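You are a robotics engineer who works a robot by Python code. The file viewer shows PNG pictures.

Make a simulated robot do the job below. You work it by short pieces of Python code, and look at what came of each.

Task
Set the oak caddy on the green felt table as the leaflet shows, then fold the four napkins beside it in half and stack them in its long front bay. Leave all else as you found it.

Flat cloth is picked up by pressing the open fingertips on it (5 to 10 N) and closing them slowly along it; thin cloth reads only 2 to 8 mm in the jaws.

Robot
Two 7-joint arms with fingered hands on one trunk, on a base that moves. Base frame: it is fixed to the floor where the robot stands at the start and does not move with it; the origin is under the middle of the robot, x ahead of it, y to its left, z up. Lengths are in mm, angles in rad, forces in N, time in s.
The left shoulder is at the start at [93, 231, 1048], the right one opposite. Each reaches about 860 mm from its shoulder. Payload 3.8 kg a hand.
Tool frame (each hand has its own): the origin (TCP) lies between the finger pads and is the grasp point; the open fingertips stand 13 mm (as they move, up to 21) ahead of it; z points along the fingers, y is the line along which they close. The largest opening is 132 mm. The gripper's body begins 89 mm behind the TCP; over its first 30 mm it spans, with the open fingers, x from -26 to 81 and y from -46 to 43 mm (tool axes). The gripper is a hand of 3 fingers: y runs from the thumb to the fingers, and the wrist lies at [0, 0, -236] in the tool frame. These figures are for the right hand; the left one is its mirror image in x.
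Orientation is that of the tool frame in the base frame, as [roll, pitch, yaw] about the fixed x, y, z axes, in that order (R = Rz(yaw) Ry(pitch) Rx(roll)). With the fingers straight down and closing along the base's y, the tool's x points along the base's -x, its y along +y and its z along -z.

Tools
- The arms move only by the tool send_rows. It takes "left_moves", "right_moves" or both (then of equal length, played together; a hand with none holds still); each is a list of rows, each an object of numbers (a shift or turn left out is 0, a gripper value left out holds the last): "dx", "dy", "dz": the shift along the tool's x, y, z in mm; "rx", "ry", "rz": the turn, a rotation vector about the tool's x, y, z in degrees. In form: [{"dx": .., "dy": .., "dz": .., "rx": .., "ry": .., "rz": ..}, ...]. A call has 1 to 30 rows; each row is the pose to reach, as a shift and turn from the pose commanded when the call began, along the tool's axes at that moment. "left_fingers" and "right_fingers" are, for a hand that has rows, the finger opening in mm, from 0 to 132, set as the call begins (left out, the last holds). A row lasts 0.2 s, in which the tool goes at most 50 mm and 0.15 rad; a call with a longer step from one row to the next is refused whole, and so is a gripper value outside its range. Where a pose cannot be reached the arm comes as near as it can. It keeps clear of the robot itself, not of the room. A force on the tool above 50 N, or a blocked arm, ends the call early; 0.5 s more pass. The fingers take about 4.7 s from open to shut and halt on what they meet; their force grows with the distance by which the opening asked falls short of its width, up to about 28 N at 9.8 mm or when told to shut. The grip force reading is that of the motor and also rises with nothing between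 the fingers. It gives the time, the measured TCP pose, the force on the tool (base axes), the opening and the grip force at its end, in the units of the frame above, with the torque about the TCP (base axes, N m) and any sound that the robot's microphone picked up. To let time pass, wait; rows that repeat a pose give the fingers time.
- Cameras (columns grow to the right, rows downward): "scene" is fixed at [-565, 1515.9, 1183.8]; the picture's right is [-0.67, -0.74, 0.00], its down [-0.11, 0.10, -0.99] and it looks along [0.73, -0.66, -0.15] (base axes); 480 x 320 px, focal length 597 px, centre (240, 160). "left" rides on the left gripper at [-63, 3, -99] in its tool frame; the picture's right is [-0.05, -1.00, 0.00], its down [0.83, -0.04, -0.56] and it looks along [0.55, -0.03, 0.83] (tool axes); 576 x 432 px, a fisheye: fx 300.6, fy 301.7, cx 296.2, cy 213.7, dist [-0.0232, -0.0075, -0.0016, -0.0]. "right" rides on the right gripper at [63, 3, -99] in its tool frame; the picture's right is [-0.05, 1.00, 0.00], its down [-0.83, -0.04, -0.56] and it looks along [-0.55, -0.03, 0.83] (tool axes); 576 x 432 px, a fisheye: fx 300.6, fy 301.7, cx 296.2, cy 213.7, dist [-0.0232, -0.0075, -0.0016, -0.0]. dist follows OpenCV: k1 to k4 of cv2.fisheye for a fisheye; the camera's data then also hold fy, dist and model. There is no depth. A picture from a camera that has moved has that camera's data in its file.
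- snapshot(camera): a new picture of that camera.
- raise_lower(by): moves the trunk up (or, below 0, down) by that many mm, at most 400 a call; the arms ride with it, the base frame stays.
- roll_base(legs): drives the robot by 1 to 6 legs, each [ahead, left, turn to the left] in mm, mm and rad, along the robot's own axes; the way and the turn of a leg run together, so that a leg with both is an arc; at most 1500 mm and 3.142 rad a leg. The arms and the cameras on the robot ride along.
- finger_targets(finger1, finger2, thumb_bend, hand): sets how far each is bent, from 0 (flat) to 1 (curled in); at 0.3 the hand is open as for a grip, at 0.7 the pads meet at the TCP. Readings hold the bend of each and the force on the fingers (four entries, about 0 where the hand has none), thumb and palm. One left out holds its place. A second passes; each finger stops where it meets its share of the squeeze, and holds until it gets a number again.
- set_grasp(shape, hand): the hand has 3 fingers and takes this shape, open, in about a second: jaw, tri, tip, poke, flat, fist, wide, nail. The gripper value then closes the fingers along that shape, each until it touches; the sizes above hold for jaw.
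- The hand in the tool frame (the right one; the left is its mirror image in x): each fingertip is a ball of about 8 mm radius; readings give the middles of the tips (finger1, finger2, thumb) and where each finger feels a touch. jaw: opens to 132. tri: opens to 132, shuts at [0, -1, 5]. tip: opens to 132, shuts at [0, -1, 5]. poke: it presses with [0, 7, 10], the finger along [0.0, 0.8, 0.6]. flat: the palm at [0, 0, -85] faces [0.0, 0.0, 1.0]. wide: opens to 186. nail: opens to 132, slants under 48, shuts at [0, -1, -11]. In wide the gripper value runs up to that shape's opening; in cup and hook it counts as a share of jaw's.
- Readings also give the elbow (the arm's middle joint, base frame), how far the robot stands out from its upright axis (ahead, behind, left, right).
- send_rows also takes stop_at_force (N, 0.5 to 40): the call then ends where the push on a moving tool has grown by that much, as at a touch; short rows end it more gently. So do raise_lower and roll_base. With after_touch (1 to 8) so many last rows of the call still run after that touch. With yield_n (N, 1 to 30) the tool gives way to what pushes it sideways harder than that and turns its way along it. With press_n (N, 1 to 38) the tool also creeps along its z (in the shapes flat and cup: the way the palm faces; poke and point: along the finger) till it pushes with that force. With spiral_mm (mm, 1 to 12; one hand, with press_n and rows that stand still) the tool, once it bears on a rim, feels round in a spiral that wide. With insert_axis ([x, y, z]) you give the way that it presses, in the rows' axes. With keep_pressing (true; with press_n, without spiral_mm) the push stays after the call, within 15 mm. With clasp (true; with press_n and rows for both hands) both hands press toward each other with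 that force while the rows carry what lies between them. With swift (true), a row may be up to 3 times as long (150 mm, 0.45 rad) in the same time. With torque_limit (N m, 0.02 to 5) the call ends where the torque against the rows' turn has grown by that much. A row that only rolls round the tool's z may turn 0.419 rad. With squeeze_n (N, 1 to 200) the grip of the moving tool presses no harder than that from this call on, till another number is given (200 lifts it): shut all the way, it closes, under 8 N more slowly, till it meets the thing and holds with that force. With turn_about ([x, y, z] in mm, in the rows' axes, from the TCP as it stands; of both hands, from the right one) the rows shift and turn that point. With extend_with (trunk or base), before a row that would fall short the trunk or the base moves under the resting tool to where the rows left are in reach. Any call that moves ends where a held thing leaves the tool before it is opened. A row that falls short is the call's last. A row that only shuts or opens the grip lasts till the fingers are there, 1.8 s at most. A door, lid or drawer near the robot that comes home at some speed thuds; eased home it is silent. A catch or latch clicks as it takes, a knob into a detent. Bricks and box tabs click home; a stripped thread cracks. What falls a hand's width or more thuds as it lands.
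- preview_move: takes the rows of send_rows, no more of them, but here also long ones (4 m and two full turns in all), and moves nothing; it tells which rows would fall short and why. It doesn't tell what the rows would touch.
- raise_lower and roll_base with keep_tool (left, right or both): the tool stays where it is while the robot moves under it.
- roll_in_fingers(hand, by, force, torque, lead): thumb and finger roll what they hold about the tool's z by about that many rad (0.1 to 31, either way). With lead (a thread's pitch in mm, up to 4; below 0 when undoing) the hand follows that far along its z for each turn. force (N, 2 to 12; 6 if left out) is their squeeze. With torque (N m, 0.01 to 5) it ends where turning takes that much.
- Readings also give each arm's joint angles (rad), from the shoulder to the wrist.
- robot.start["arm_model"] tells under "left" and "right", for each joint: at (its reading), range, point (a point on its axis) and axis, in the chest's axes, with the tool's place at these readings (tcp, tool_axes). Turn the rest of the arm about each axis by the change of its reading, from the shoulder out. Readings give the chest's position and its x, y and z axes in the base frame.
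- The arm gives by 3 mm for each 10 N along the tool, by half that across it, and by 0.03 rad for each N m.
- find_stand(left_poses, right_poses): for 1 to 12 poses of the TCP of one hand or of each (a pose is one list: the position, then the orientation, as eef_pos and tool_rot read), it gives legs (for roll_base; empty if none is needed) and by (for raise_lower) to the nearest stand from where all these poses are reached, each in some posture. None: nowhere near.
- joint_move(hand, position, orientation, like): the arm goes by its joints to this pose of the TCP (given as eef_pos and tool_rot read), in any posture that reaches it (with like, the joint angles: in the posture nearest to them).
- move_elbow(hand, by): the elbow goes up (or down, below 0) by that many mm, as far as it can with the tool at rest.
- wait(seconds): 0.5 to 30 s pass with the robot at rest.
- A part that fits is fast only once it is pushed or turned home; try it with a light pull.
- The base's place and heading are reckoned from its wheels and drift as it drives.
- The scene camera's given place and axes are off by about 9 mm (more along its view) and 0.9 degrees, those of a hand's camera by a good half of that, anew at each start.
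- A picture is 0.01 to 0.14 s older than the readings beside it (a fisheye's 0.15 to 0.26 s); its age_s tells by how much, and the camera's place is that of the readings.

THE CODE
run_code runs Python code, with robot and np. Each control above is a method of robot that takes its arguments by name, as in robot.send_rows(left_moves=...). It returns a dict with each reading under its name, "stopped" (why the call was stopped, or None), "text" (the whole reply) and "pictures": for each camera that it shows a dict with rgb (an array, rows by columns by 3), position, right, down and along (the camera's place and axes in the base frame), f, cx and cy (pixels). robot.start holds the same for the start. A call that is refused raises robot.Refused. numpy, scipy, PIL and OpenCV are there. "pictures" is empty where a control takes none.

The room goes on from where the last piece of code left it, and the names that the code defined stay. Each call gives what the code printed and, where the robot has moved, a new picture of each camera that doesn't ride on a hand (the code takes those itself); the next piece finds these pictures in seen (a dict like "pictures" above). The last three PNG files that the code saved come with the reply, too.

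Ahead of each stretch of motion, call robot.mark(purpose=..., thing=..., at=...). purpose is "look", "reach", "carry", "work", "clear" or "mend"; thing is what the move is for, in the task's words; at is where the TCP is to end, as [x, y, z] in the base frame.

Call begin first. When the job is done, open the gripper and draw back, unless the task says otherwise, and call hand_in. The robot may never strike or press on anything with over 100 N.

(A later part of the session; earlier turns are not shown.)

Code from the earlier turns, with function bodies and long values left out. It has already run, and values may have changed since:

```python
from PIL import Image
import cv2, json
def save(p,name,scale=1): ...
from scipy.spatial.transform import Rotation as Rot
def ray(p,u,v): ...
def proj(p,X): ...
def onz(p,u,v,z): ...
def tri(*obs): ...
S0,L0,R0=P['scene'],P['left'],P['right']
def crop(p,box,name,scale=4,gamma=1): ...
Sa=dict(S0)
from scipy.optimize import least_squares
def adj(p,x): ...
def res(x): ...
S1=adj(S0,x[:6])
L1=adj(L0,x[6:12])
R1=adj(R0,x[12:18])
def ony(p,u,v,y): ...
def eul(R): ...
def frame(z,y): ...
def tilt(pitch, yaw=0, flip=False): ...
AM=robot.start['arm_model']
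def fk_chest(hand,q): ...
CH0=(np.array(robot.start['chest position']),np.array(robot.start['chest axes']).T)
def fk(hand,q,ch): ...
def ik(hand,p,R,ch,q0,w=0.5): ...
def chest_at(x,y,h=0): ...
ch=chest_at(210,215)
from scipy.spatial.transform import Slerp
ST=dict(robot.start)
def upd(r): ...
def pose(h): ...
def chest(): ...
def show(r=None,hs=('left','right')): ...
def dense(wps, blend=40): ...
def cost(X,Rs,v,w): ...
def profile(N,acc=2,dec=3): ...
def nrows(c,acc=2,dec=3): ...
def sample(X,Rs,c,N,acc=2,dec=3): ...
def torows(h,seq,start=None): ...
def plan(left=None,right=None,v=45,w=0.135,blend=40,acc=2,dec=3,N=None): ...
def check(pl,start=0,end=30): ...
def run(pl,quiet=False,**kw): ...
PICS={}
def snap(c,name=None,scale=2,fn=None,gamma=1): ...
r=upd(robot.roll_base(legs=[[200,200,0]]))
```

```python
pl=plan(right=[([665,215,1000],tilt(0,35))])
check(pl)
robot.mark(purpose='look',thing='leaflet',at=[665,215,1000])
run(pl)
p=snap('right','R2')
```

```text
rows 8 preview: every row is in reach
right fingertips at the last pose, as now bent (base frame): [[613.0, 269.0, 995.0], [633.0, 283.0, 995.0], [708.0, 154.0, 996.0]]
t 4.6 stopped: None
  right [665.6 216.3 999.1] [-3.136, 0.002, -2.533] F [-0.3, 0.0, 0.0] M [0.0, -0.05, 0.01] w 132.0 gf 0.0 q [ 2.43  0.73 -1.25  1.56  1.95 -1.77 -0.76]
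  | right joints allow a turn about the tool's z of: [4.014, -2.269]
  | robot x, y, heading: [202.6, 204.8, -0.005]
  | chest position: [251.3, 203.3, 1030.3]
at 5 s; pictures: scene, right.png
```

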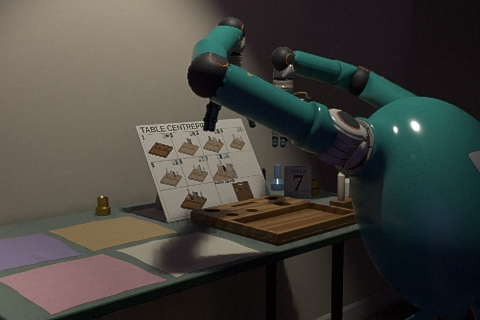

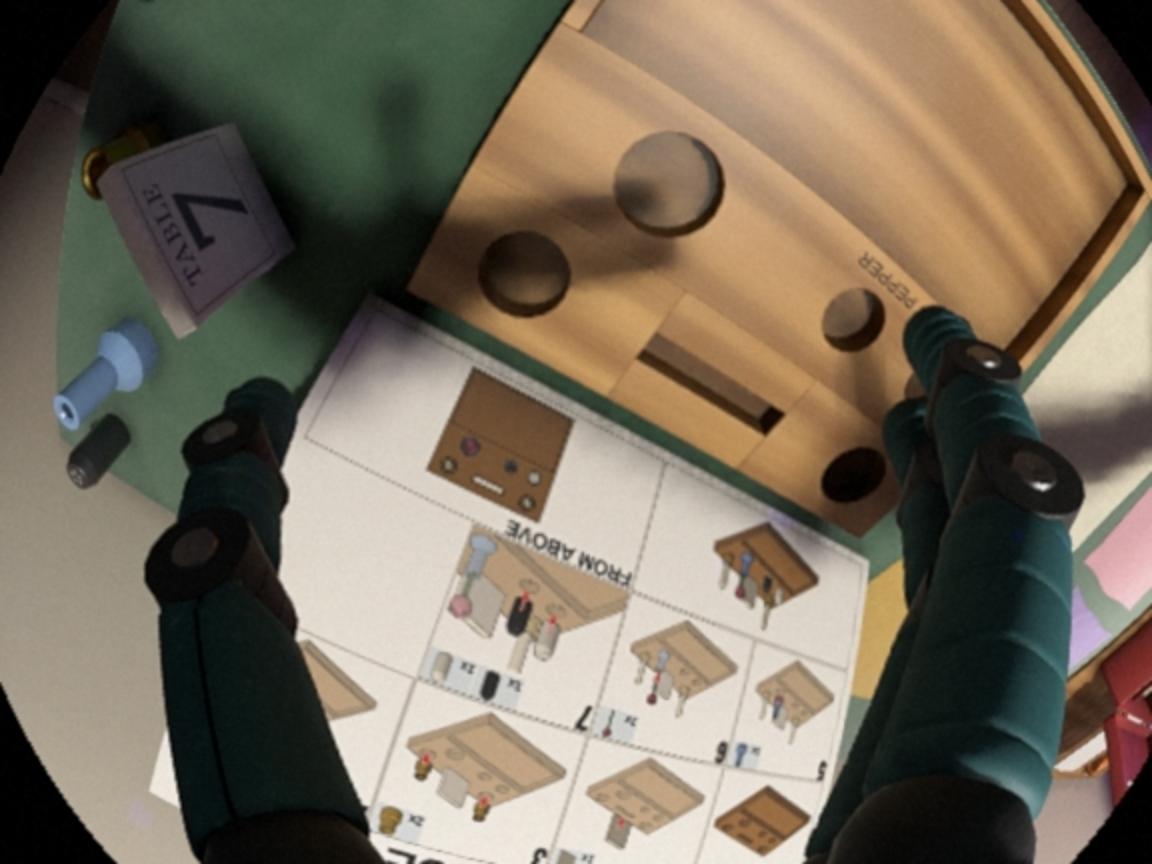

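```python
def avgsnap(c,n=4,name=None):
    ps=[robot.snapshot(camera=c)['pictures'][c] for i in range(n)]
    p=dict(ps[0]);p['rgb']=np.mean([q['rgb'] for q in ps],0).round().astype(np.uint8)
    if c!='scene': p['tool']=pose(c);p['tips']=np.array(ST[c+'_fingertips']);p['hand']=c
    if name:PICS[name]=p
    return p
def rect(p,O,U,V,w,h,s):
    a,b=np.meshgrid(np.arange(int(w*s))/s,np.arange(int(h*s))/s)
    X=np.array(O,float)+a[...,None]*np.array(U)+b[...,None]*np.array(V)
    uv=proj(p,X).astype(np.float32)
    return cv2.remap(p['rgb'],uv[...,0]-0.5,uv[...,1]-0.5,cv2.INTER_CUBIC)
R2=avgsnap('right',6,'R2')
V=np.array([784-921,0,771-1037.]);V/=np.linalg.norm(V)
im=rect(R2,[925,580,1045],[0,-1,0],V,440,320,3.3)
Image.fromarray(im).save('a.png')
def top(p,x0,x1,y0,y1,z,s,grid=20,gamma=1):
    im=rect(p,[x1,y1,z],[0,-1,0],[-1,0,0],y1-y0,x1-x0,s).copy()
    if gamma!=1: im=(255*(im/255.)**gamma).astype(np.uint8)
    if grid:
        ov=im.copy()
        for x in np.arange(np.ceil(x0/grid)*grid,x1,grid):
            v=int((x1-x)*s);cv2.line(ov,(0,v),(im.shape[1],v),(0,255,255),1);cv2.putText(im,'%d'%x,(0,v-2),0,0.4,(255,255,0),1);cv2.putText(ov,'%d'%x,(0,v-2),0,0.4,(255,255,0),1)
        for y in np.arange(np.ceil(y0/grid)*grid,y1,grid):
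            u=int((y1-y)*s);cv2.line(ov,(u,0),(u,im.shape[0]),(0,255,255),1);cv2.putText(im,'%d'%y,(u+2,10),0,0.4,(255,255,0),1);cv2.putText(ov,'%d'%y,(u+2,10),0,0.4,(255,255,0),1)
        im=cv2.addWeighted(im,0.75,ov,0.25,0)
    return im
def sv(im,n): Image.fromarray(im).save(n)
sv(np.vstack([top(PICS[n],580,770,130,520,801,3) for n in ['R2','L1']]),'b.png')
```

```text
at 5 s; pictures: a.png, b.png
```

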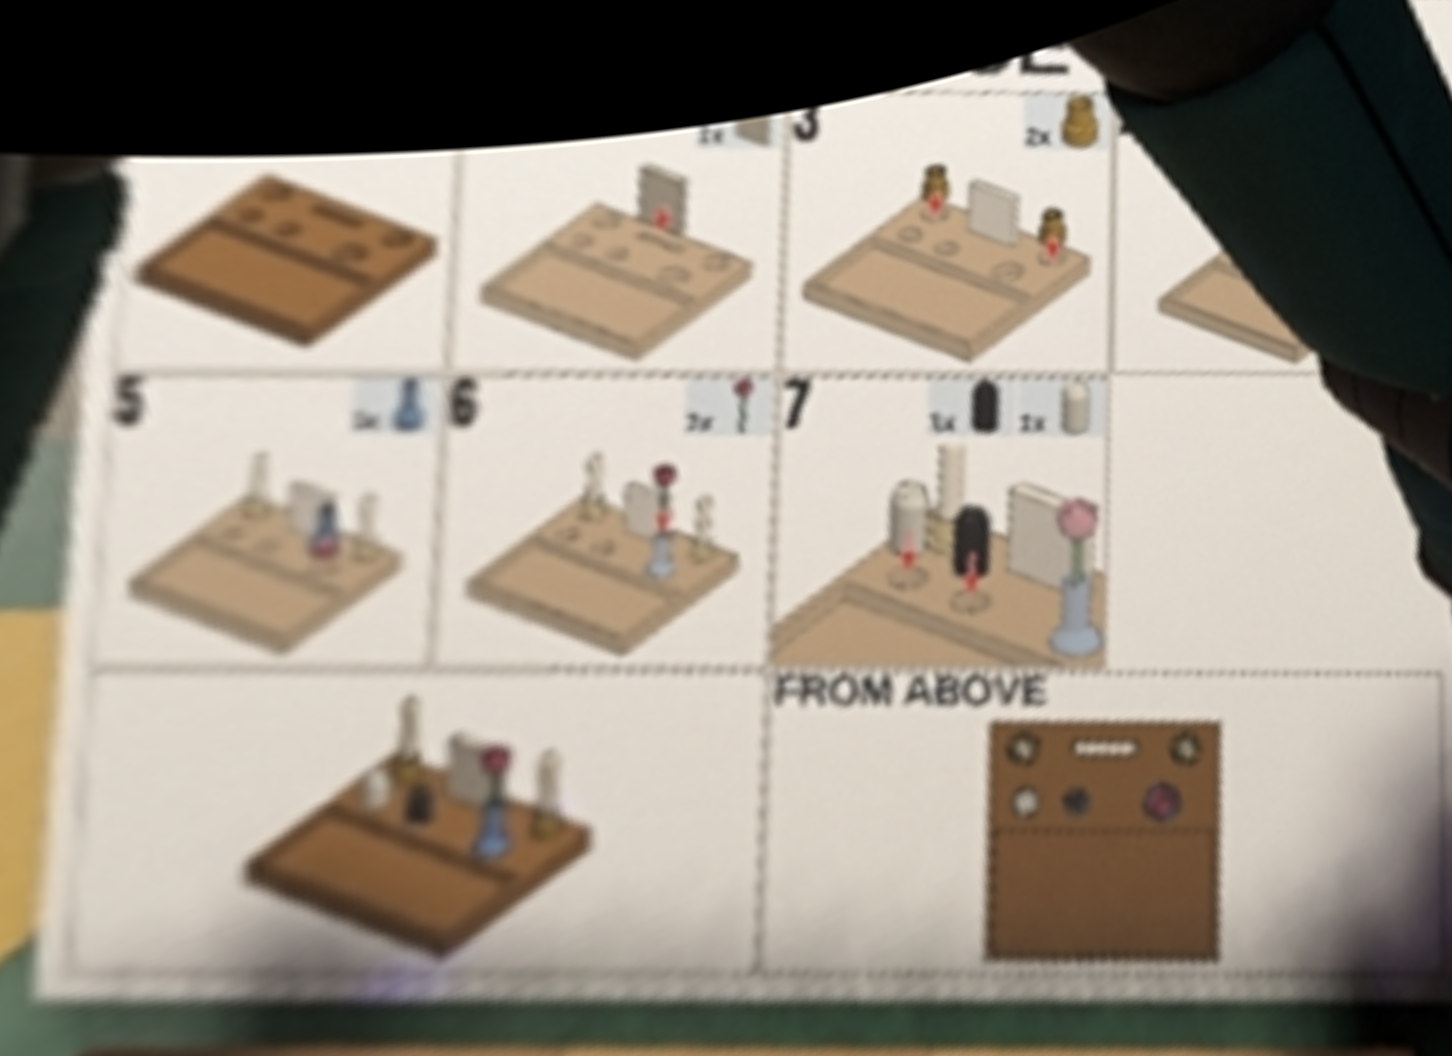

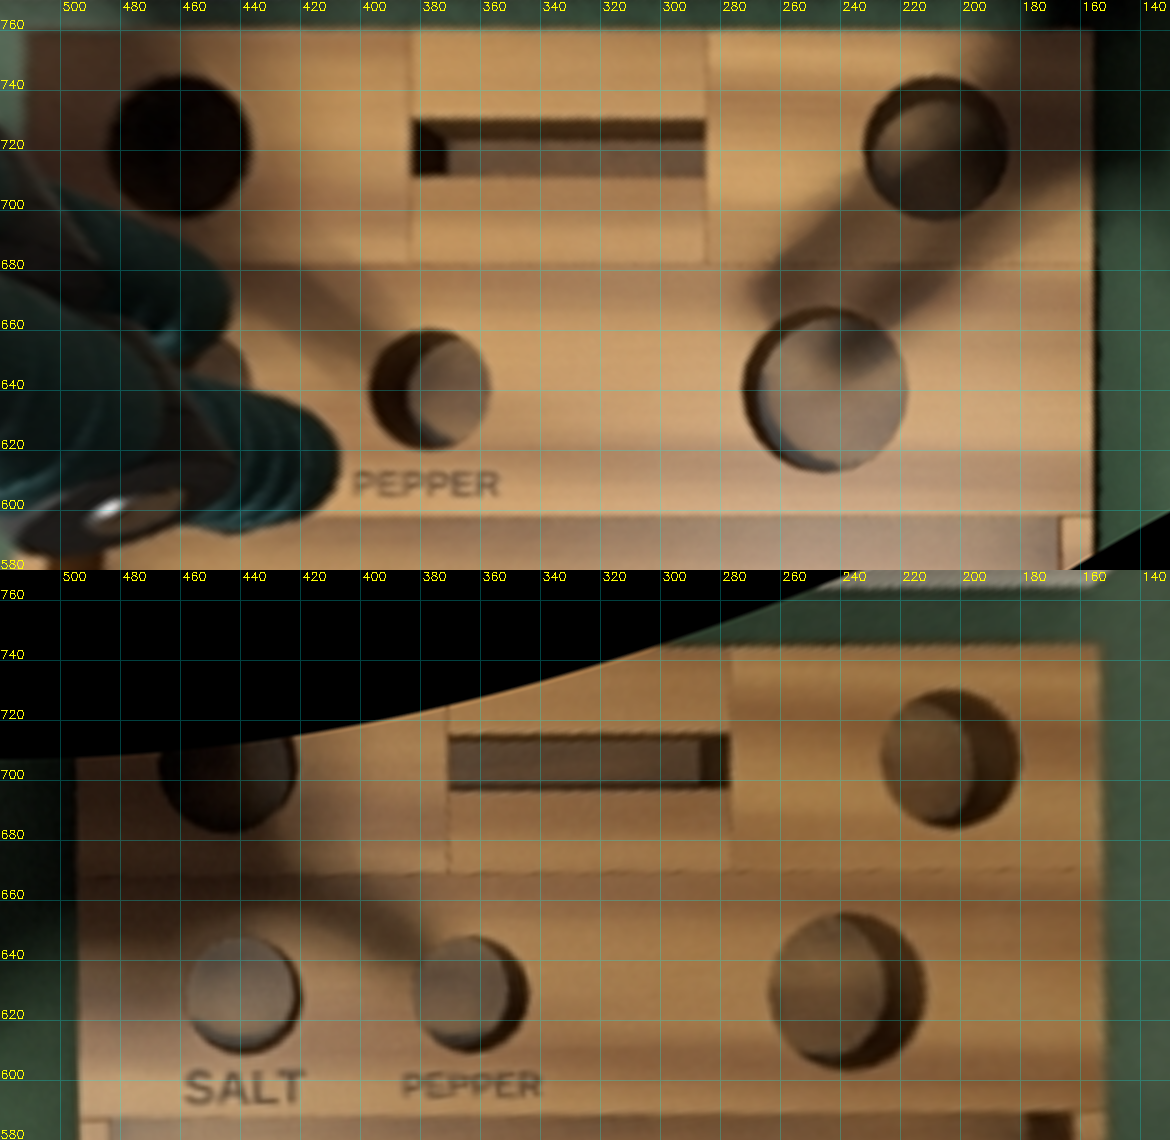

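```python
sv(top(PICS['R1'],370,770,-150,520,801,2.2,grid=0,gamma=0.8),'a.png')
sv(top(PICS['L1'],370,770,-150,520,801,2.2,grid=0,gamma=0.8),'b.png')
sv(top(PICS['R2'],370,770,-150,520,801,2.2,grid=0,gamma=0.8),'c.png')
```

```text
at 5 s; pictures: a.png, b.png, c.png
```

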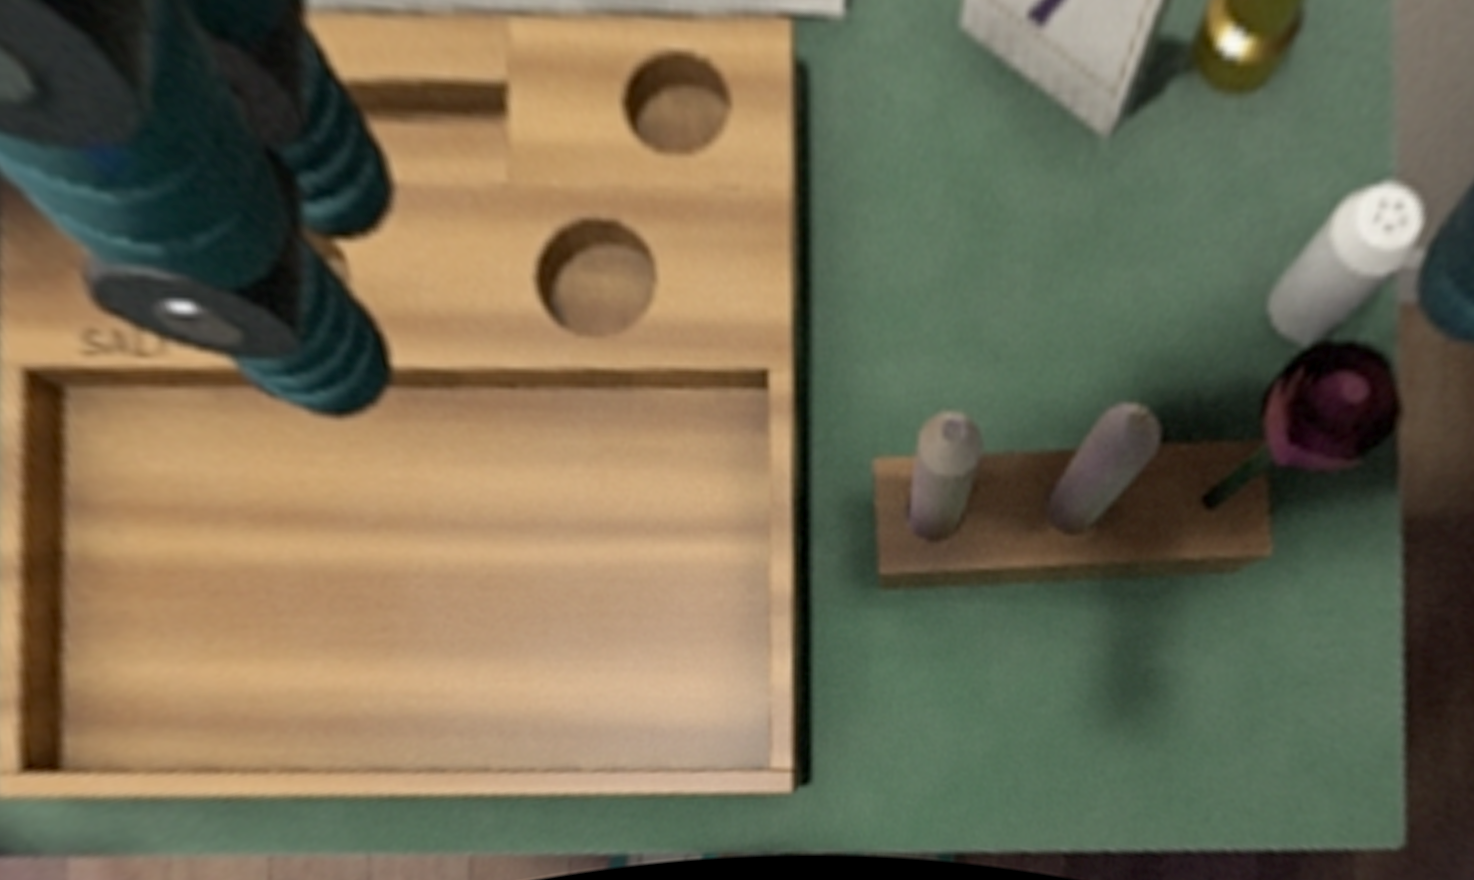

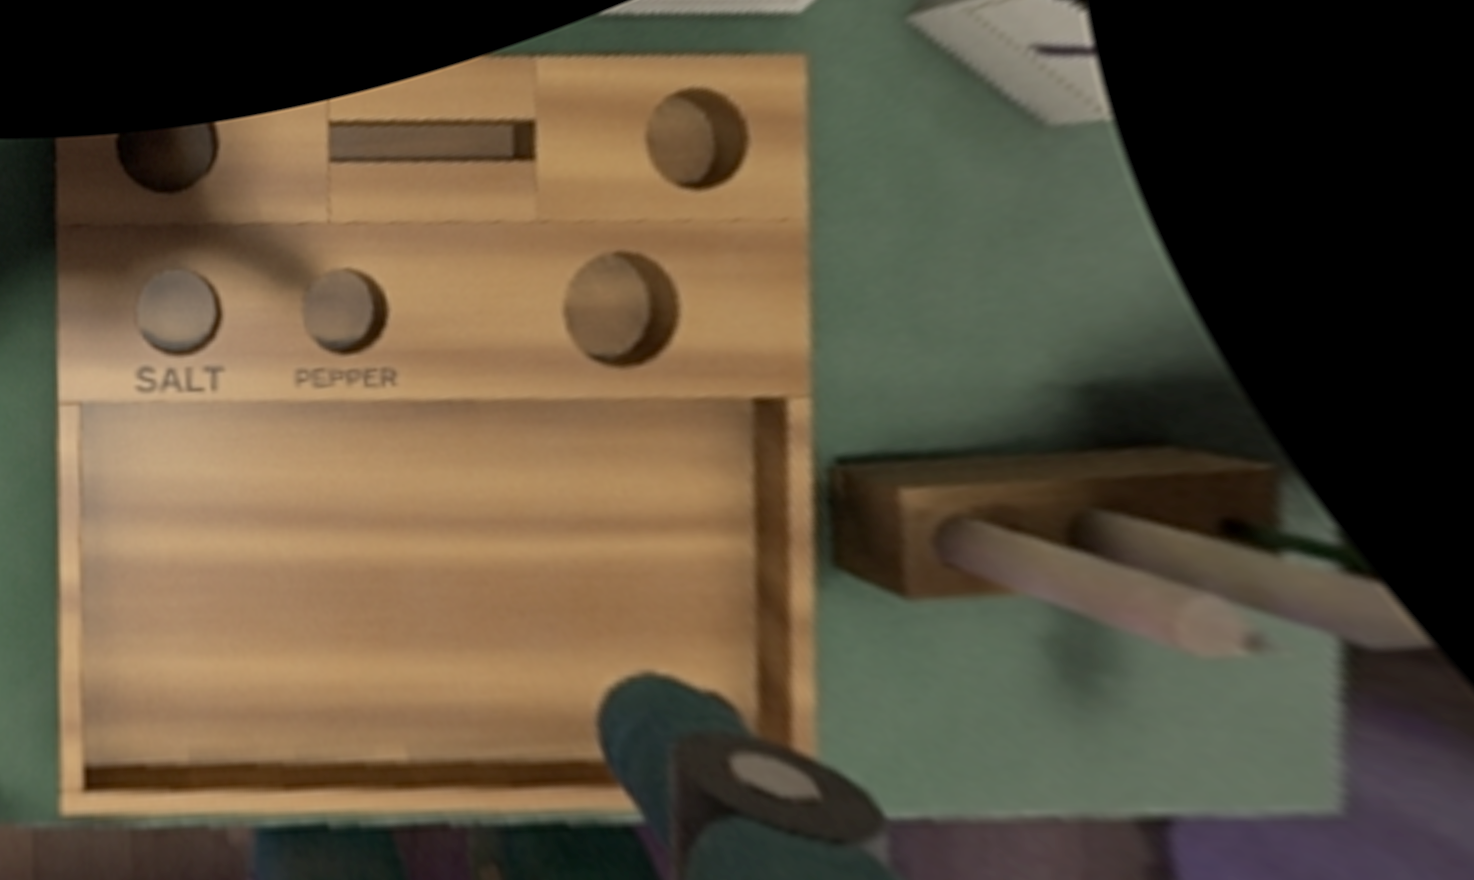

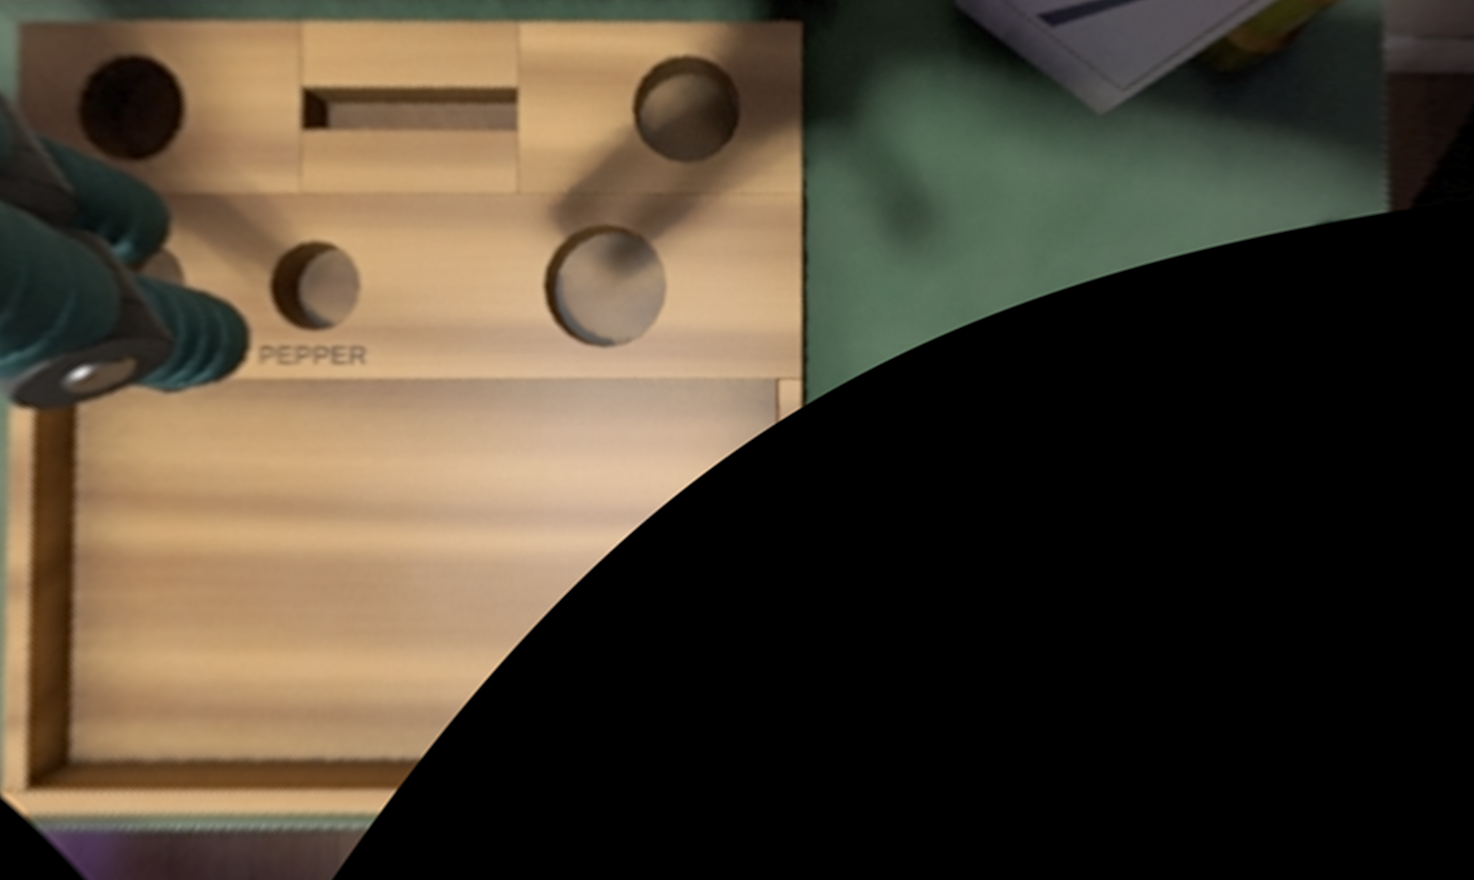

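```python
PICS['S0']=Sa
for n,p,h in (('L0',L0,'left'),('R0',R0,'right')):
    p['hand']=h;p['tips']=np.array(robot.start[h+'_fingertips'])
    p['tool']=(np.array(robot.start[h+'_eef_pos']),Rot.from_euler('xyz',robot.start[h+'_tool_rot']).as_matrix());PICS[n]=p
def sphere_outline(p,X,r,n=60):
    o=np.array(p['position']);d=X-o;D=np.linalg.norm(d);d/=D
    a=np.cross(d,[0.3,0.5,0.8]);a/=np.linalg.norm(a);b=np.cross(d,a);t=np.linspace(0,2*np.pi,n)
    s=r/D;c=np.sqrt(1-s*s)
    return proj(p,o+100*(c*d+s*(np.cos(t)[:,None]*a+np.sin(t)[:,None]*b)))
def view(p,box,s,curves=(),gamma=1,pts=(),grid=0):
    a=p['rgb']
    if gamma!=1:a=(255*(a/255.)**gamma).astype(np.uint8)
    im=np.array(Image.fromarray(a).crop(box).resize((int((box[2]-box[0])*s),int((box[3]-box[1])*s)),Image.BICUBIC))
    cols=[(255,0,0),(0,255,255),(255,255,0),(255,0,255)]
    for i,c in enumerate(curves):
        col=cols[0]
        if isinstance(c,tuple): c,k=c;col=cols[k]
        cv2.polylines(im,[((c-np.array(box[:2]))*s*16).astype(np.int32)],False,col,1,cv2.LINE_AA,4)
    for q in pts:
        cv2.drawMarker(im,tuple(((np.array(q)-box[:2])*s).round().astype(int).tolist()),(255,0,0),cv2.MARKER_CROSS,9,1)
    return im
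def tipcurves(p,r=8):
    t,R=p['tool'];return [sphere_outline(p,t+R@x,r) for x in p['tips']]
ims=[]
for n in ['R1','L1']:
    p=PICS[n];cs=tipcurves(p)
    print(n,[proj(p,p['tool'][0]+p['tool'][1]@x) for x in p['tips']])
    ims.append(np.hstack([view(p,(90,140,190,250),6,cs,0.6),view(p,(420,140,520,250),6,cs,0.6)]))
sv(np.vstack(ims),'a.png')
```

```text
R1 [array([465.28, 169.15]), array([454.56, 215.03]), array([131.88, 208.59])]
L1 [array([122.34, 170.41]), array([134.85, 216.59]), array([458.14, 209.27])]
at 5 s; pictures: a.png
```

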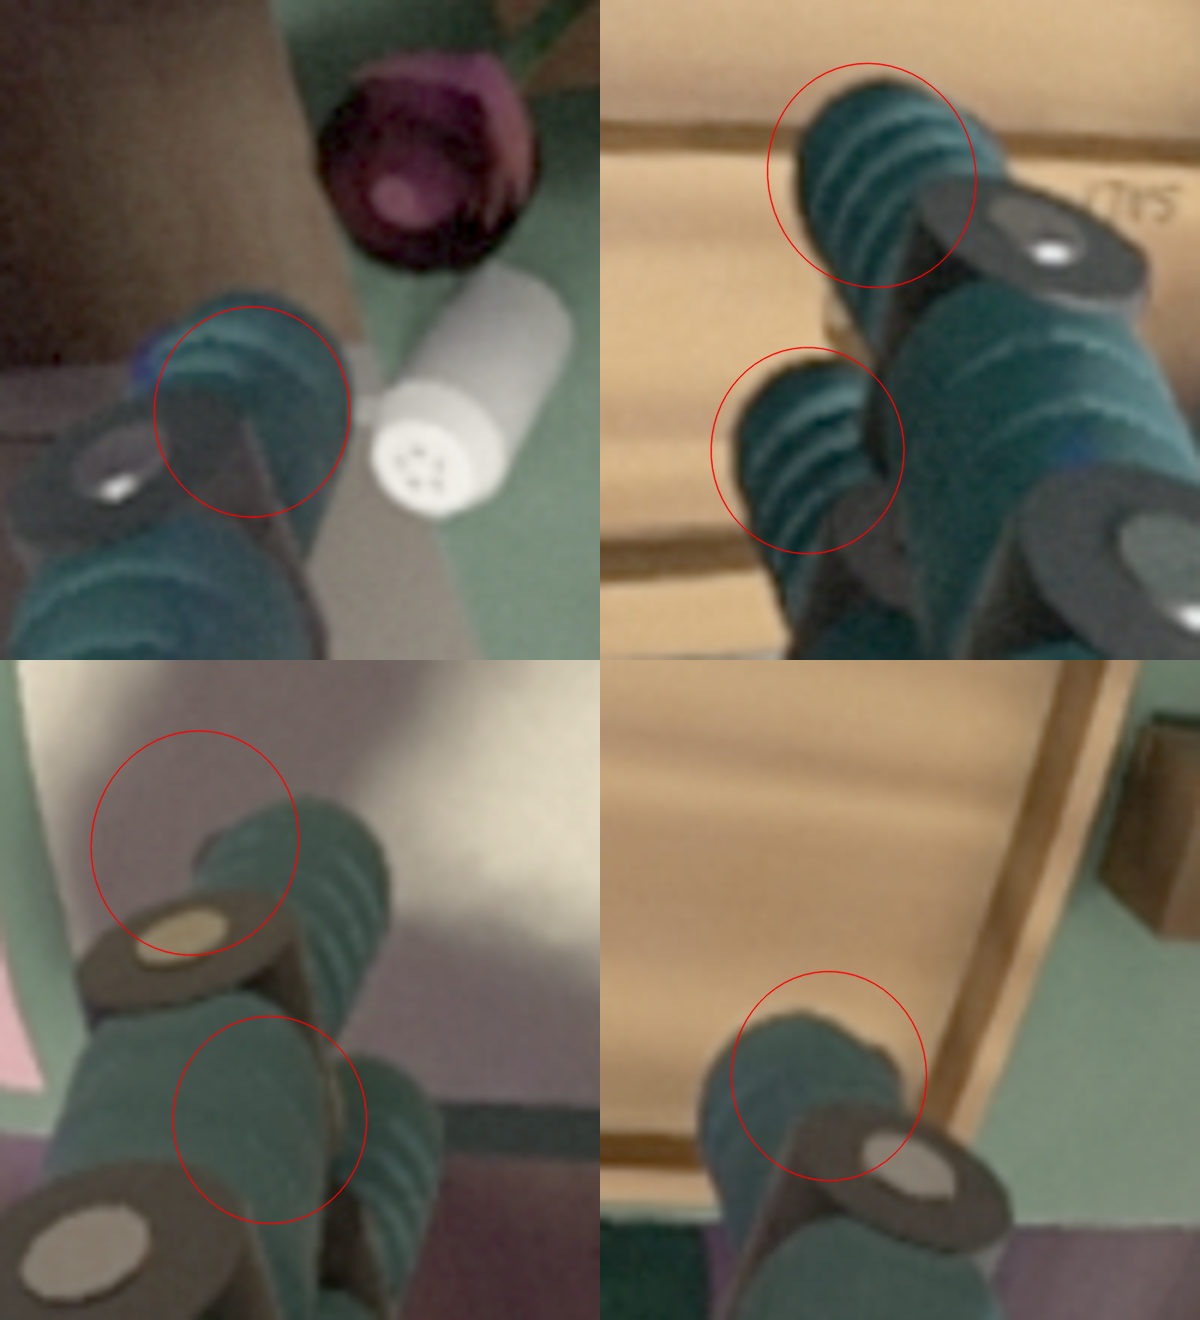

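```python
OBS={}
def ob(name,pic,u,v): OBS.setdefault(name,{})[pic]=(float(u),float(v))
def obtop(pic,x1,y1,z,s,d,cam=None):
    for k,(a,b) in d.items():
        ob(k,pic,*proj(cam or PICS[pic],[x1-b/s,y1-a/s,z]))
obtop('R1',770,520,801,2.2,{'C_hBR':(677,103),'C_vase':(596,277),'C_slotBR':(507,79),'C_slotFR':(507,119),'C_BR':(792,18),'C_FR':(794,792),'C_bayBR':(769,369),'C_bayFR':(770,769),'C_bayBL':(22,367),'C_bayFL':(21,771),'T_FR':(1406,846),
  'K_FL':(877,574),'K_BL':(874,460),'K_FR':(1271,553),'c1':(954,429),'c2':(1137,414),'salt':(1390,214),'cardTR_b':(1107,137)})
obtop('L1',770,520,801,2.2,{'C_hBR':(697,138),'C_vase':(621,309),'C_pep':(345,311),'C_salt':(179,311),'C_slotBR':(535,120),'C_slotFR':(535,161),'C_slotBL':(329,120),'C_slotFL':(329,162),'C_BR':(806,55),'C_bayBR':(788,397),'C_bayBL':(79,403),'C_bayFL':(84,790),'C_FL':(61,813),'T_FR':(1341,814),
  'K_FL':(908,599),'K_BL':(900,486),'K_BR':(1276,465),'c1':(1254,641)})
obtop('R2',770,520,801,2.2,{'C_hBR':(687,108),'C_hBL':(132,107),'C_vase':(605,286),'C_pep':(315,286),'C_slotBR':(518,87),'C_slotFR':(518,130),'C_slotBL':(302,87),'C_slotFL':(302,130),'C_BR':(802,23),'C_BL':(19,21),'C_bayBR':(778,379),'C_bayFL':(28,788),'cardTR_b':(1101,115)})
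for k,(u,v) in {'T_FR':(1275,627),'C_FL':(835,702),'C_FR':(1084,636),'c1':(1023,513),'c2':(1058,506),'rose':(1092,499),'vase':(833,495),'hold':(943,537),'salt':(1041,535),'pep':(787,506),'cardTL':(853,499),'lTL':(407,378),'T_n1FR':(793,760),'T_n1FL':(531,830),'T_n1BL':(350,752),'T_n1BR':(598,697),'C_hBL':(638,631),'C_salt':(697,643),'C_pep':(757,631),'C_hBR':(815,594),'C_vase':(848,611),'C_BL':(574,631),'T_n2FR':(500,841),'T_n2BR':(309,762),'T_n3FR':(533,696),'T_n3FL':(280,753)}.items(): ob(k,'S0',u/3,v/3)
for k,(u,v) in {'T_FR':(538,299),'c1':(869,568),'c2':(789,580),'rose':(706,591),'vase':(667,765),'hold':(650,677),'salt':(617,617),'pep':(652,773),'lTL':(1088,785),'C_BR':(842,634),'T_BR':(590,754)}.items(): ob(k,'R0',u/2,v/2)
for k,(u,v) in {'T_FR':(1063,278),'C_FL':(258,181),'C_FR':(790,184),'c1':(988,30),'c2':(1070,64),'T_n1FR':(213,206),'T_n1FL':(30,235)}.items(): ob(k,'L0',u/2,v/2)
for k,(u,v) in {'T_n1FR':(478,442),'T_n1BR':(488,112),'T_n1BL':(170,138),'T_n2FR':(193,422),'T_n2BR':(136,150),'T_n3FR':(424,58),'T_n3FL':(131,113)}.items(): ob(k,'L1',u/2,v/2)
for k,(u,v) in {'rose':(322,334),'vase':(463,683),'hold':(409,544),'pep':(472,707),'T_BR':(426,687)}.items(): ob(k,'R1',u/2,v/2)
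for k,(u,v) in {'vase':(66,411),'pep':(79,476)}.items(): ob(k,'R2',u/2,v/2)
OBS.pop('cardTL');OBS.pop('K_BR');OBS.pop('K_FR')
TIP={'right':[([0,-75,4.3],[(90+a/6,140+b/6) for a,b in [(245,291),(300,303),(335,335),(352,385)]]),
 ([12,74,4.7],[(420+(a-600)/6,140+b/6) for a,b in [(885,78),(835,95),(805,135),(796,180),(925,88)]]),
 ([-12,74,4.7],[(420+(a-600)/6,140+b/6) for a,b in [(810,358),(765,378),(738,415),(732,450)]])],
'left':[([-12,74,4.7],[(90+a/6,140+(b-660)/6) for a,b in [(305,796),(350,808),(380,845),(391,890)]]),
 ([12,74,4.7],[(90+a/6,140+(b-660)/6) for a,b in [(370,1056),(410,1072),(437,1105),(443,1140)]]),
 ([0,-75,4.3],[(420+(a-600)/6,140+(b-660)/6) for a,b in [(800,1012),(750,1027),(712,1070),(698,1120)]])]}
def camtool(p):
    t,R=p['tool'];return R.T@(np.array(p['position'])-t),R.T@np.stack([p['right'],p['down'],p['along']],1)
NOM={}
for h,ns in (('left',['L0','L1']),('right',['R0','R1','R2'])):
    cs=[camtool(PICS[n]) for n in ns];print(h,[c[0] for c in cs])
    NOM[h]=(np.mean([c[0] for c in cs],0),Rot.from_matrix([c[1] for c in cs]).mean().as_matrix())
def mk(p,pos,M):
    q=dict(p);q['position']=pos;q['right'],q['down'],q['along']=M.T;return q
def camof(p,he,e=None,drift=None):
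    M=np.stack([p['right'],p['down'],p['along']],1);pos=np.array(p['position'],float)
    if 'hand' in p:
        R=M@NOM[p['hand']][1].T
        pos=pos+R@he[:3];M=R@Rot.from_rotvec(he[3:]).as_matrix()@NOM[p['hand']][1]
    else:
        pos=pos+he[:3];M=Rot.from_rotvec(he[3:]).as_matrix()@M
    if e is not None:
        pos=pos+e[:3];M=Rot.from_rotvec(e[3:]).as_matrix()@M
    if drift is not None:
        Rz=Rot.from_euler('z',drift[2]).as_matrix();c=np.array([200,200,0]);pos=Rz@(pos-c)+c+[drift[0],drift[1],0];M=Rz@M
    return mk(p,pos,M)
def toolcam(h,he):
    return mk(PICS['L0' if h=='left' else 'R0'],NOM[h][0]+he[:3],Rot.from_rotvec(he[3:]).as_matrix()@NOM[h][1])
OLD={'S0','L0','R0'}
GRP={'L0':'L1','R0':'R1'}
def BA(verbose=True):
    global HE,PE,PT,DR,ZC,ZT,RT
    names=[n for n in OBS if len(OBS[n])>1 or n[:2] in('C_','T_')]
    pics=sorted({k for n in names for k in OBS[n]});hp=sorted({GRP.get(k,k) for k in pics if k!='S0'})
    X0=[]
    for n in names:
        o=[(PICS[k],*uv) for k,uv in OBS[n].items()]
        X0.append(onz(*o[0],801 if n[0]=='C' else 771) if n[:2] in('C_','T_') else tri(*o)[0])
    nh=len(hp);sc=np.array([1,1,1,.003,.003,.003])
    def un(x):
        he={k:x[6*i:6*i+6]*sc for i,k in enumerate(['scene','left','right'])}
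        dr=x[18:21]*[1,1,.003];zc,zt,rt=x[21:24]
        pe={k:x[24+6*i:30+6*i]*sc for i,k in enumerate(hp)}
        return he,dr,zc,zt,rt,pe,x[24+6*nh:].reshape(-1,3)
    idx={k:[i for i,n in enumerate(names) if k in OBS[n]] for k in pics}
    uvs={k:np.array([OBS[names[i]][k] for i in idx[k]]) for k in pics}
    isC=np.array([n[:2]=='C_' for n in names]);isT=np.array([n[:2]=='T_' for n in names])
    trays={h:[(np.array(c),np.array([ray(toolcam(h,np.zeros(6)),*uv)[1] for uv in pts])) for c,pts in TIP[h]] for h in TIP}
    def res(x,rep=False):
        he,dr,zc,zt,rt,pe,X=un(x);r=[]
        for k in pics:
            p=PICS[k];c=camof(p,he[p.get('hand','scene')],pe.get(GRP.get(k,k)),dr if k in OLD else None)
            d=proj(c,X[idx[k]])-uvs[k];r.append(d.ravel()/0.6)
            if rep: print(k,'rms',np.sqrt((d**2).mean()).round(2),[(names[i],dd.round(1).tolist()) for i,dd in zip(idx[k],d) if np.abs(dd).max()>1.3])
        for h in trays:
            o=NOM[h][0]+he[h][:3];Rr=Rot.from_rotvec(he[h][3:]).as_matrix()
            for c,ds in trays[h]:
                rr=np.linalg.norm(np.cross(ds@Rr.T,c-o),axis=1)-rt;r.append(rr/0.5)
                if rep: print(h,'tip',rr)
        r+=[he['scene'][:3]/6,he['scene'][3:]/0.01,dr/[4,4,0.005],[(rt-8)/0.5],(X[isC,2]-zc)/0.2,(X[isT,2]-zt)/1.0]
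        for h in('left','right'): r+=[he[h][:3]/4,he[h][3:]/0.006]
        for k in hp: r+=[pe[k][:3]/2,pe[k][3:]/0.004]
        return np.concatenate([np.ravel(a) for a in r])
    x0=np.r_[np.zeros(21),801,771,8,np.zeros(6*nh),np.ravel(X0)]
    s=least_squares(res,x0,loss='soft_l1',f_scale=2,max_nfev=40)
    HE,DR,ZC,ZT,RT,PE,X=un(s.x);PT=dict(zip(names,X))
    if verbose:
        res(s.x,True);dg=[1,1,1,57.3,57.3,57.3]
        for k in HE:print(k,HE[k]*dg)
        for k in PE:print(k,PE[k]*dg)
        print('drift',DR*[1,1,57.3],'zc',ZC,'zt',ZT,'rt',RT)
        print({k:v.round(1).tolist() for k,v in PT.items()})
BA()
def cal(p,name=None):
    if isinstance(p,str): name=p;p=PICS[p]
    return camof(p,HE[p.get('hand','scene')],None,DR if name in OLD else None)
def calx(name):
    p=PICS[name];return camof(p,HE[p.get('hand','scene')],PE.get(GRP.get(name,name)),DR if name in OLD else None)
```

```text
left [array([-62.73,   2.63, -99.02]), array([-62.72,   2.95, -98.92])]
right [array([ 62.09,   3.88, -99.17]), array([ 62.29,   4.01, -99.42]), array([ 61.52,   3.57, -99.64])]
L0 rms 0.75 [('C_FR', [0.6, 1.9]), ('T_FR', [0.0, 1.5])]
L1 rms 0.24 []
R0 rms 0.51 []
R1 rms 0.41 []
R2 rms 0.2 []
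S0 rms 0.4 []
right tip [ 0.27  0.06  0.03 -0.01]
right tip [-0.26 -0.11 -0.15 -0.14 -0.52]
right tip [ 0.34  0.32  0.17 -0.16]
left tip [-0.48 -0.18 -0.22 -0.1 ]
left tip [ 0.16  0.29  0.28 -0.09]
left tip [ 0.38 -0.12 -0.28  0.21]
scene [ 0.73 -0.48  6.54 -0.31 -0.62 -0.49]
left [-7.38  2.78 -7.75  0.07 -0.27  0.06]
right [ 0.74 -0.09  1.25  0.65 -0.58 -0.32]
L1 [ 0.63  0.15  2.8  -0.03 -0.12  0.1 ]
R1 [ 0.63 -0.01 -2.81 -0.09 -0.28 -0.11]
R2 [-1.41 -0.09 -0.64 -0.13  0.07  0.08]
drift [ 1.01 -3.58  0.12] zc 812.2793238796273 zt 779.4678278843251 rt 7.728685122034735
{'C_hBR': [718.3, 205.4, 812.3], 'C_vase': [640.3, 240.2, 812.3], 'C_slotBR': [726.7, 279.1, 812.3], 'C_slotFR': [708.1, 279.0, 812.3], 'C_BR': [756.0, 155.5, 812.3], 'C_FR': [417.2, 153.2, 812.2], 'C_bayBR': [600.5, 164.7, 812.3], 'C_bayFR': [425.9, 162.9, 812.3], 'C_bayBL': [597.9, 486.5, 812.3], 'C_bayFL': [423.6, 484.3, 812.3], 'T_FR': [389.2, -136.5, 779.1], 'K_FL': [510.6, 116.5, 817.0], 'K_BL': [560.6, 118.1, 815.4], 'c1': [537.5, 91.8, 905.5], 'c2': [542.0, 31.6, 906.4], 'salt': [649.0, -87.4, 847.2], 'cardTR_b': [727.5, 8.1, 784.2], 'C_pep': [639.2, 365.7, 812.3], 'C_salt': [639.2, 441.0, 812.3], 'C_slotBL': [726.0, 372.9, 812.3], 'C_slotFL': [707.0, 372.7, 812.3], 'C_FL': [412.8, 493.7, 812.2], 'C_hBL': [716.6, 446.3, 812.3], 'C_BL': [753.5, 495.4, 812.3], 'rose': [543.3, -28.3, 908.9], 'vase': [919.0, -30.6, 871.6], 'hold': [767.4, -53.0, 834.6], 'pep': [1017.4, -44.0, 844.9], 'lTL': [929.3, 559.7, 1046.5], 'T_n1FR': [393.2, 558.0, 779.3], 'T_n1FL': [399.0, 807.4, 780.0], 'T_n1BL': [653.2, 798.6, 779.3], 'T_n1BR': [646.4, 548.0, 779.3], 'T_n2FR': [397.6, 835.2, 779.7], 'T_n2BR': [650.2, 837.2, 779.6], 'T_n3FR': [684.5, 590.5, 779.6], 'T_n3FL': [683.1, 842.0, 779.5], 'T_BR': [1087.4, -129.9, 779.3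]}
at 5 s; pictures: none, as the robot has not moved
```

```python
def boxcurves(p,c,yaw,w,t,z0,z1):
    u=np.array([np.cos(np.radians(yaw)),np.sin(np.radians(yaw)),0]);n=np.array([-u[1],u[0],0]);c=np.array([c[0],c[1],0.])
    K=[c+a*u*w/2+b*n*t/2 for a,b in((1,1),(1,-1),(-1,-1),(-1,1))];t_=np.linspace(0,1,10)[:,None];out=[]
    for i in range(4):
        a,b=K[i],K[(i+1)%4]
        for z in(z0,z1): out.append(proj(p,a+(b-a)*t_+[0,0,z]))
        out.append(proj(p,a+[0,0,z0]+t_*[0,0,z1-z0]))
    return out
sv(np.hstack([view(PICS['R1'],(215,225,295,320),8,gamma=0.8),view(PICS['R2'],(40,55,160,175),6.334,gamma=0.6)[:760]]),'a.png')
sv(np.hstack([view(PICS['R0'],(340,300,400,370),10,gamma=0.8),view(PICS['S0'],(275,155,325,205),14,gamma=0.7)]),'b.png')
```

```text
at 5 s; pictures: a.png, b.png
```

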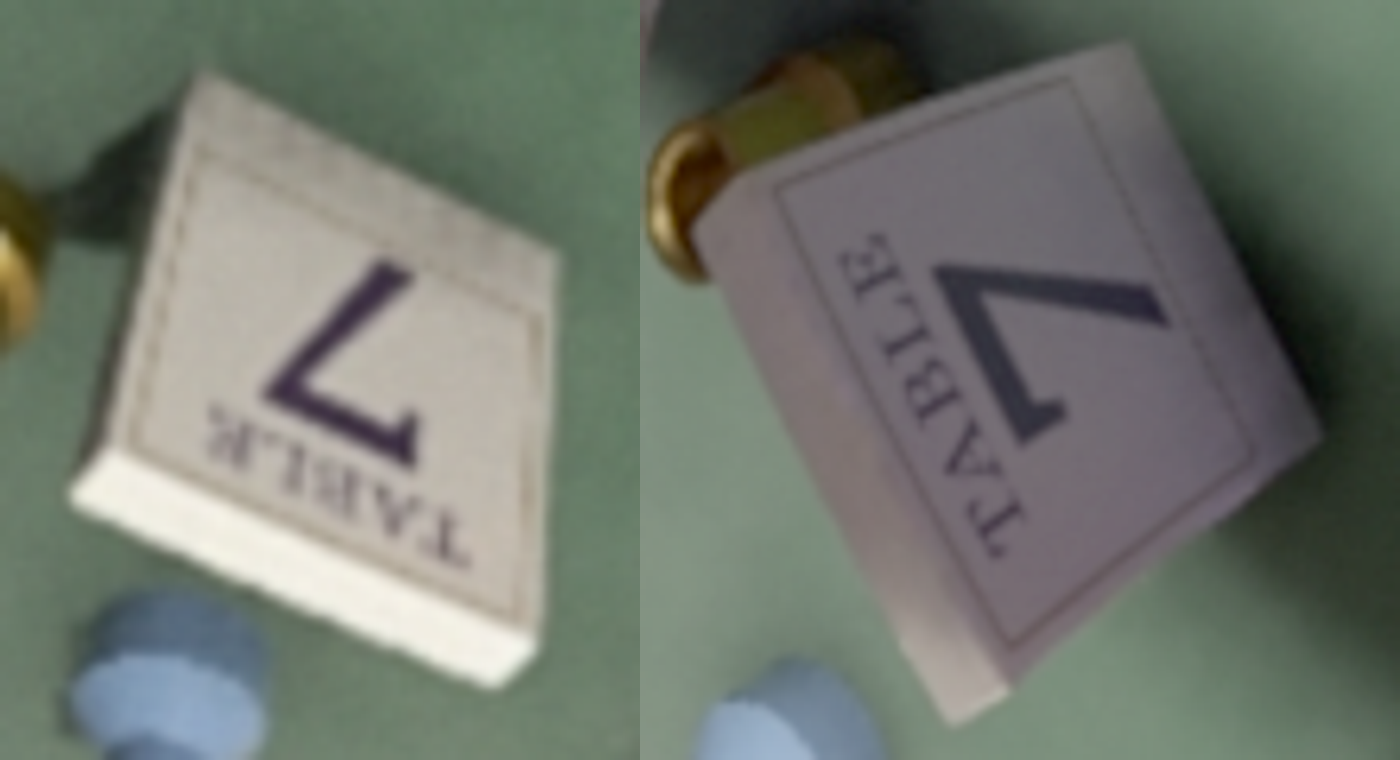

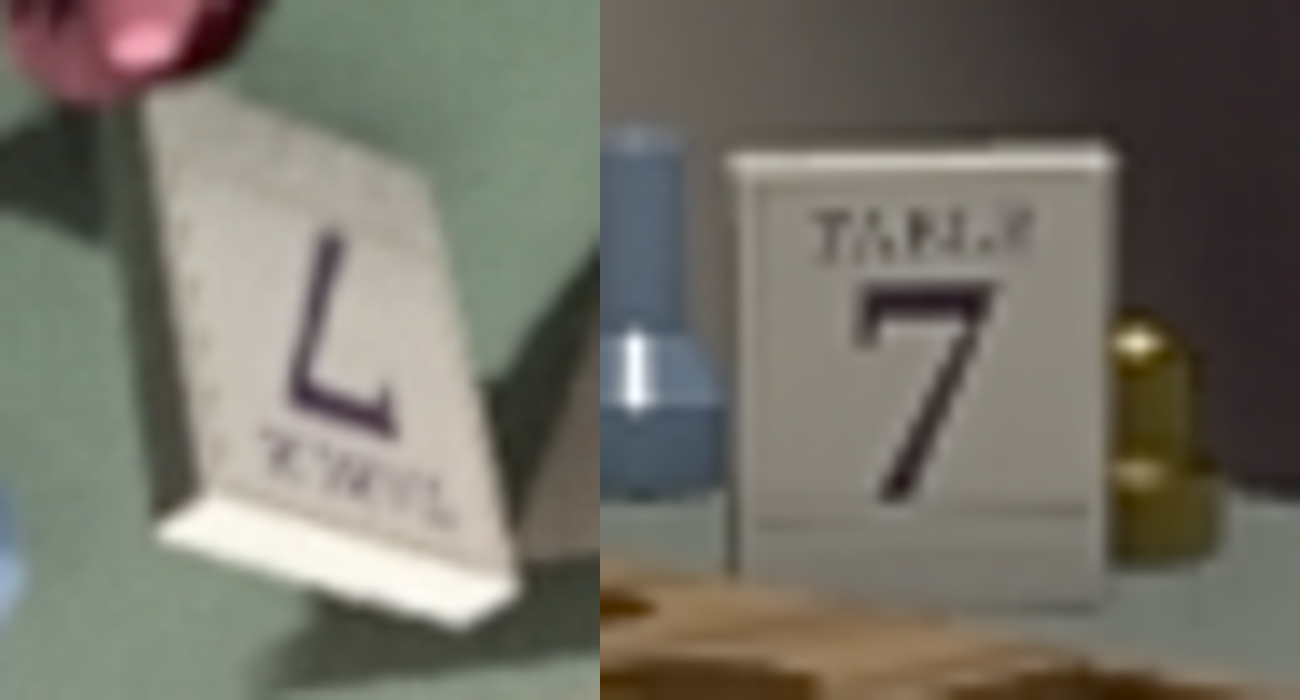

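```python
# corner = (side: +1 left/-1 right, face: +1 front/-1 back, top)
co=[('R1',(-1,1,0),215+203/8,225+66/8),('R1',(1,1,0),215+560/8,225+255/8),('R1',(-1,1,1),215+108/8,225+445/8),('R1',(-1,-1,1),215+66/8,225+497/8),('R1',(1,1,1),215+540/8,225+642/8),('R1',(1,-1,1),215+497/8,225+692/8)]
s_=6.334
co+=[('R2',k,40+(a-640)/s_,55+b/s_) for k,a,b in [((-1,1,0),1130,37),((1,1,0),1325,437),((1,1,1),1012,690),((1,-1,1),953,728),((-1,-1,1),690,232),((-1,1,1),735,177)]]
co+=[('R0',k,340+a/10,300+b/10) for k,a,b in [((1,1,0),428,172),((-1,1,1),210,495),((-1,-1,1),155,540),((1,1,1),522,585),((1,-1,1),462,632)]]
def cardpt(x,k):
    u=np.array([np.cos(x[2]),np.sin(x[2]),0]);n=np.array([-u[1],u[0],0])
    return np.array([x[0],x[1],x[5]+k[2]*x[6]])+k[0]*u*x[3]/2+k[1]*n*x[4]/2
s=least_squares(lambda x:np.concatenate([proj(calx(n),cardpt(x,k))-[u,v] for n,k,u,v in co]),[755,40,1.0,90,15,779,110])
print(s.x,np.degrees(s.x[2]),s.fun.round(1))
CARD=s.x
print(PE['R2'])
def cylcurves(p,c,prof):
    t=np.linspace(0,2*np.pi,50)
    return [proj(p,np.stack([c[0]+r*np.cos(t),c[1]+r*np.sin(t),0*t+z],1)) for r,z in prof]
```

```text
[761.21  38.58   0.93  89.4   15.6  782.24 108.89] 53.27476826944779 [-0.4  0.   0.4 -0.4 -0.1  1.3  0.6  0.8  0.6  0.8  0.4 -0.3 -0.2  0.4  0.3 -0.1 -0.2 -0.3 -0.4  0.1 -0.  -0.3  1.4 -0.9 -0.2  0.4 -0.5  0.5 -0.7 -0.4 -0.7
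  0.6 -0.2 -0.8]
[-1.41 -0.09 -0.64 -0.    0.    0.  ]
at 5 s; pictures: none, as the robot has not moved
```

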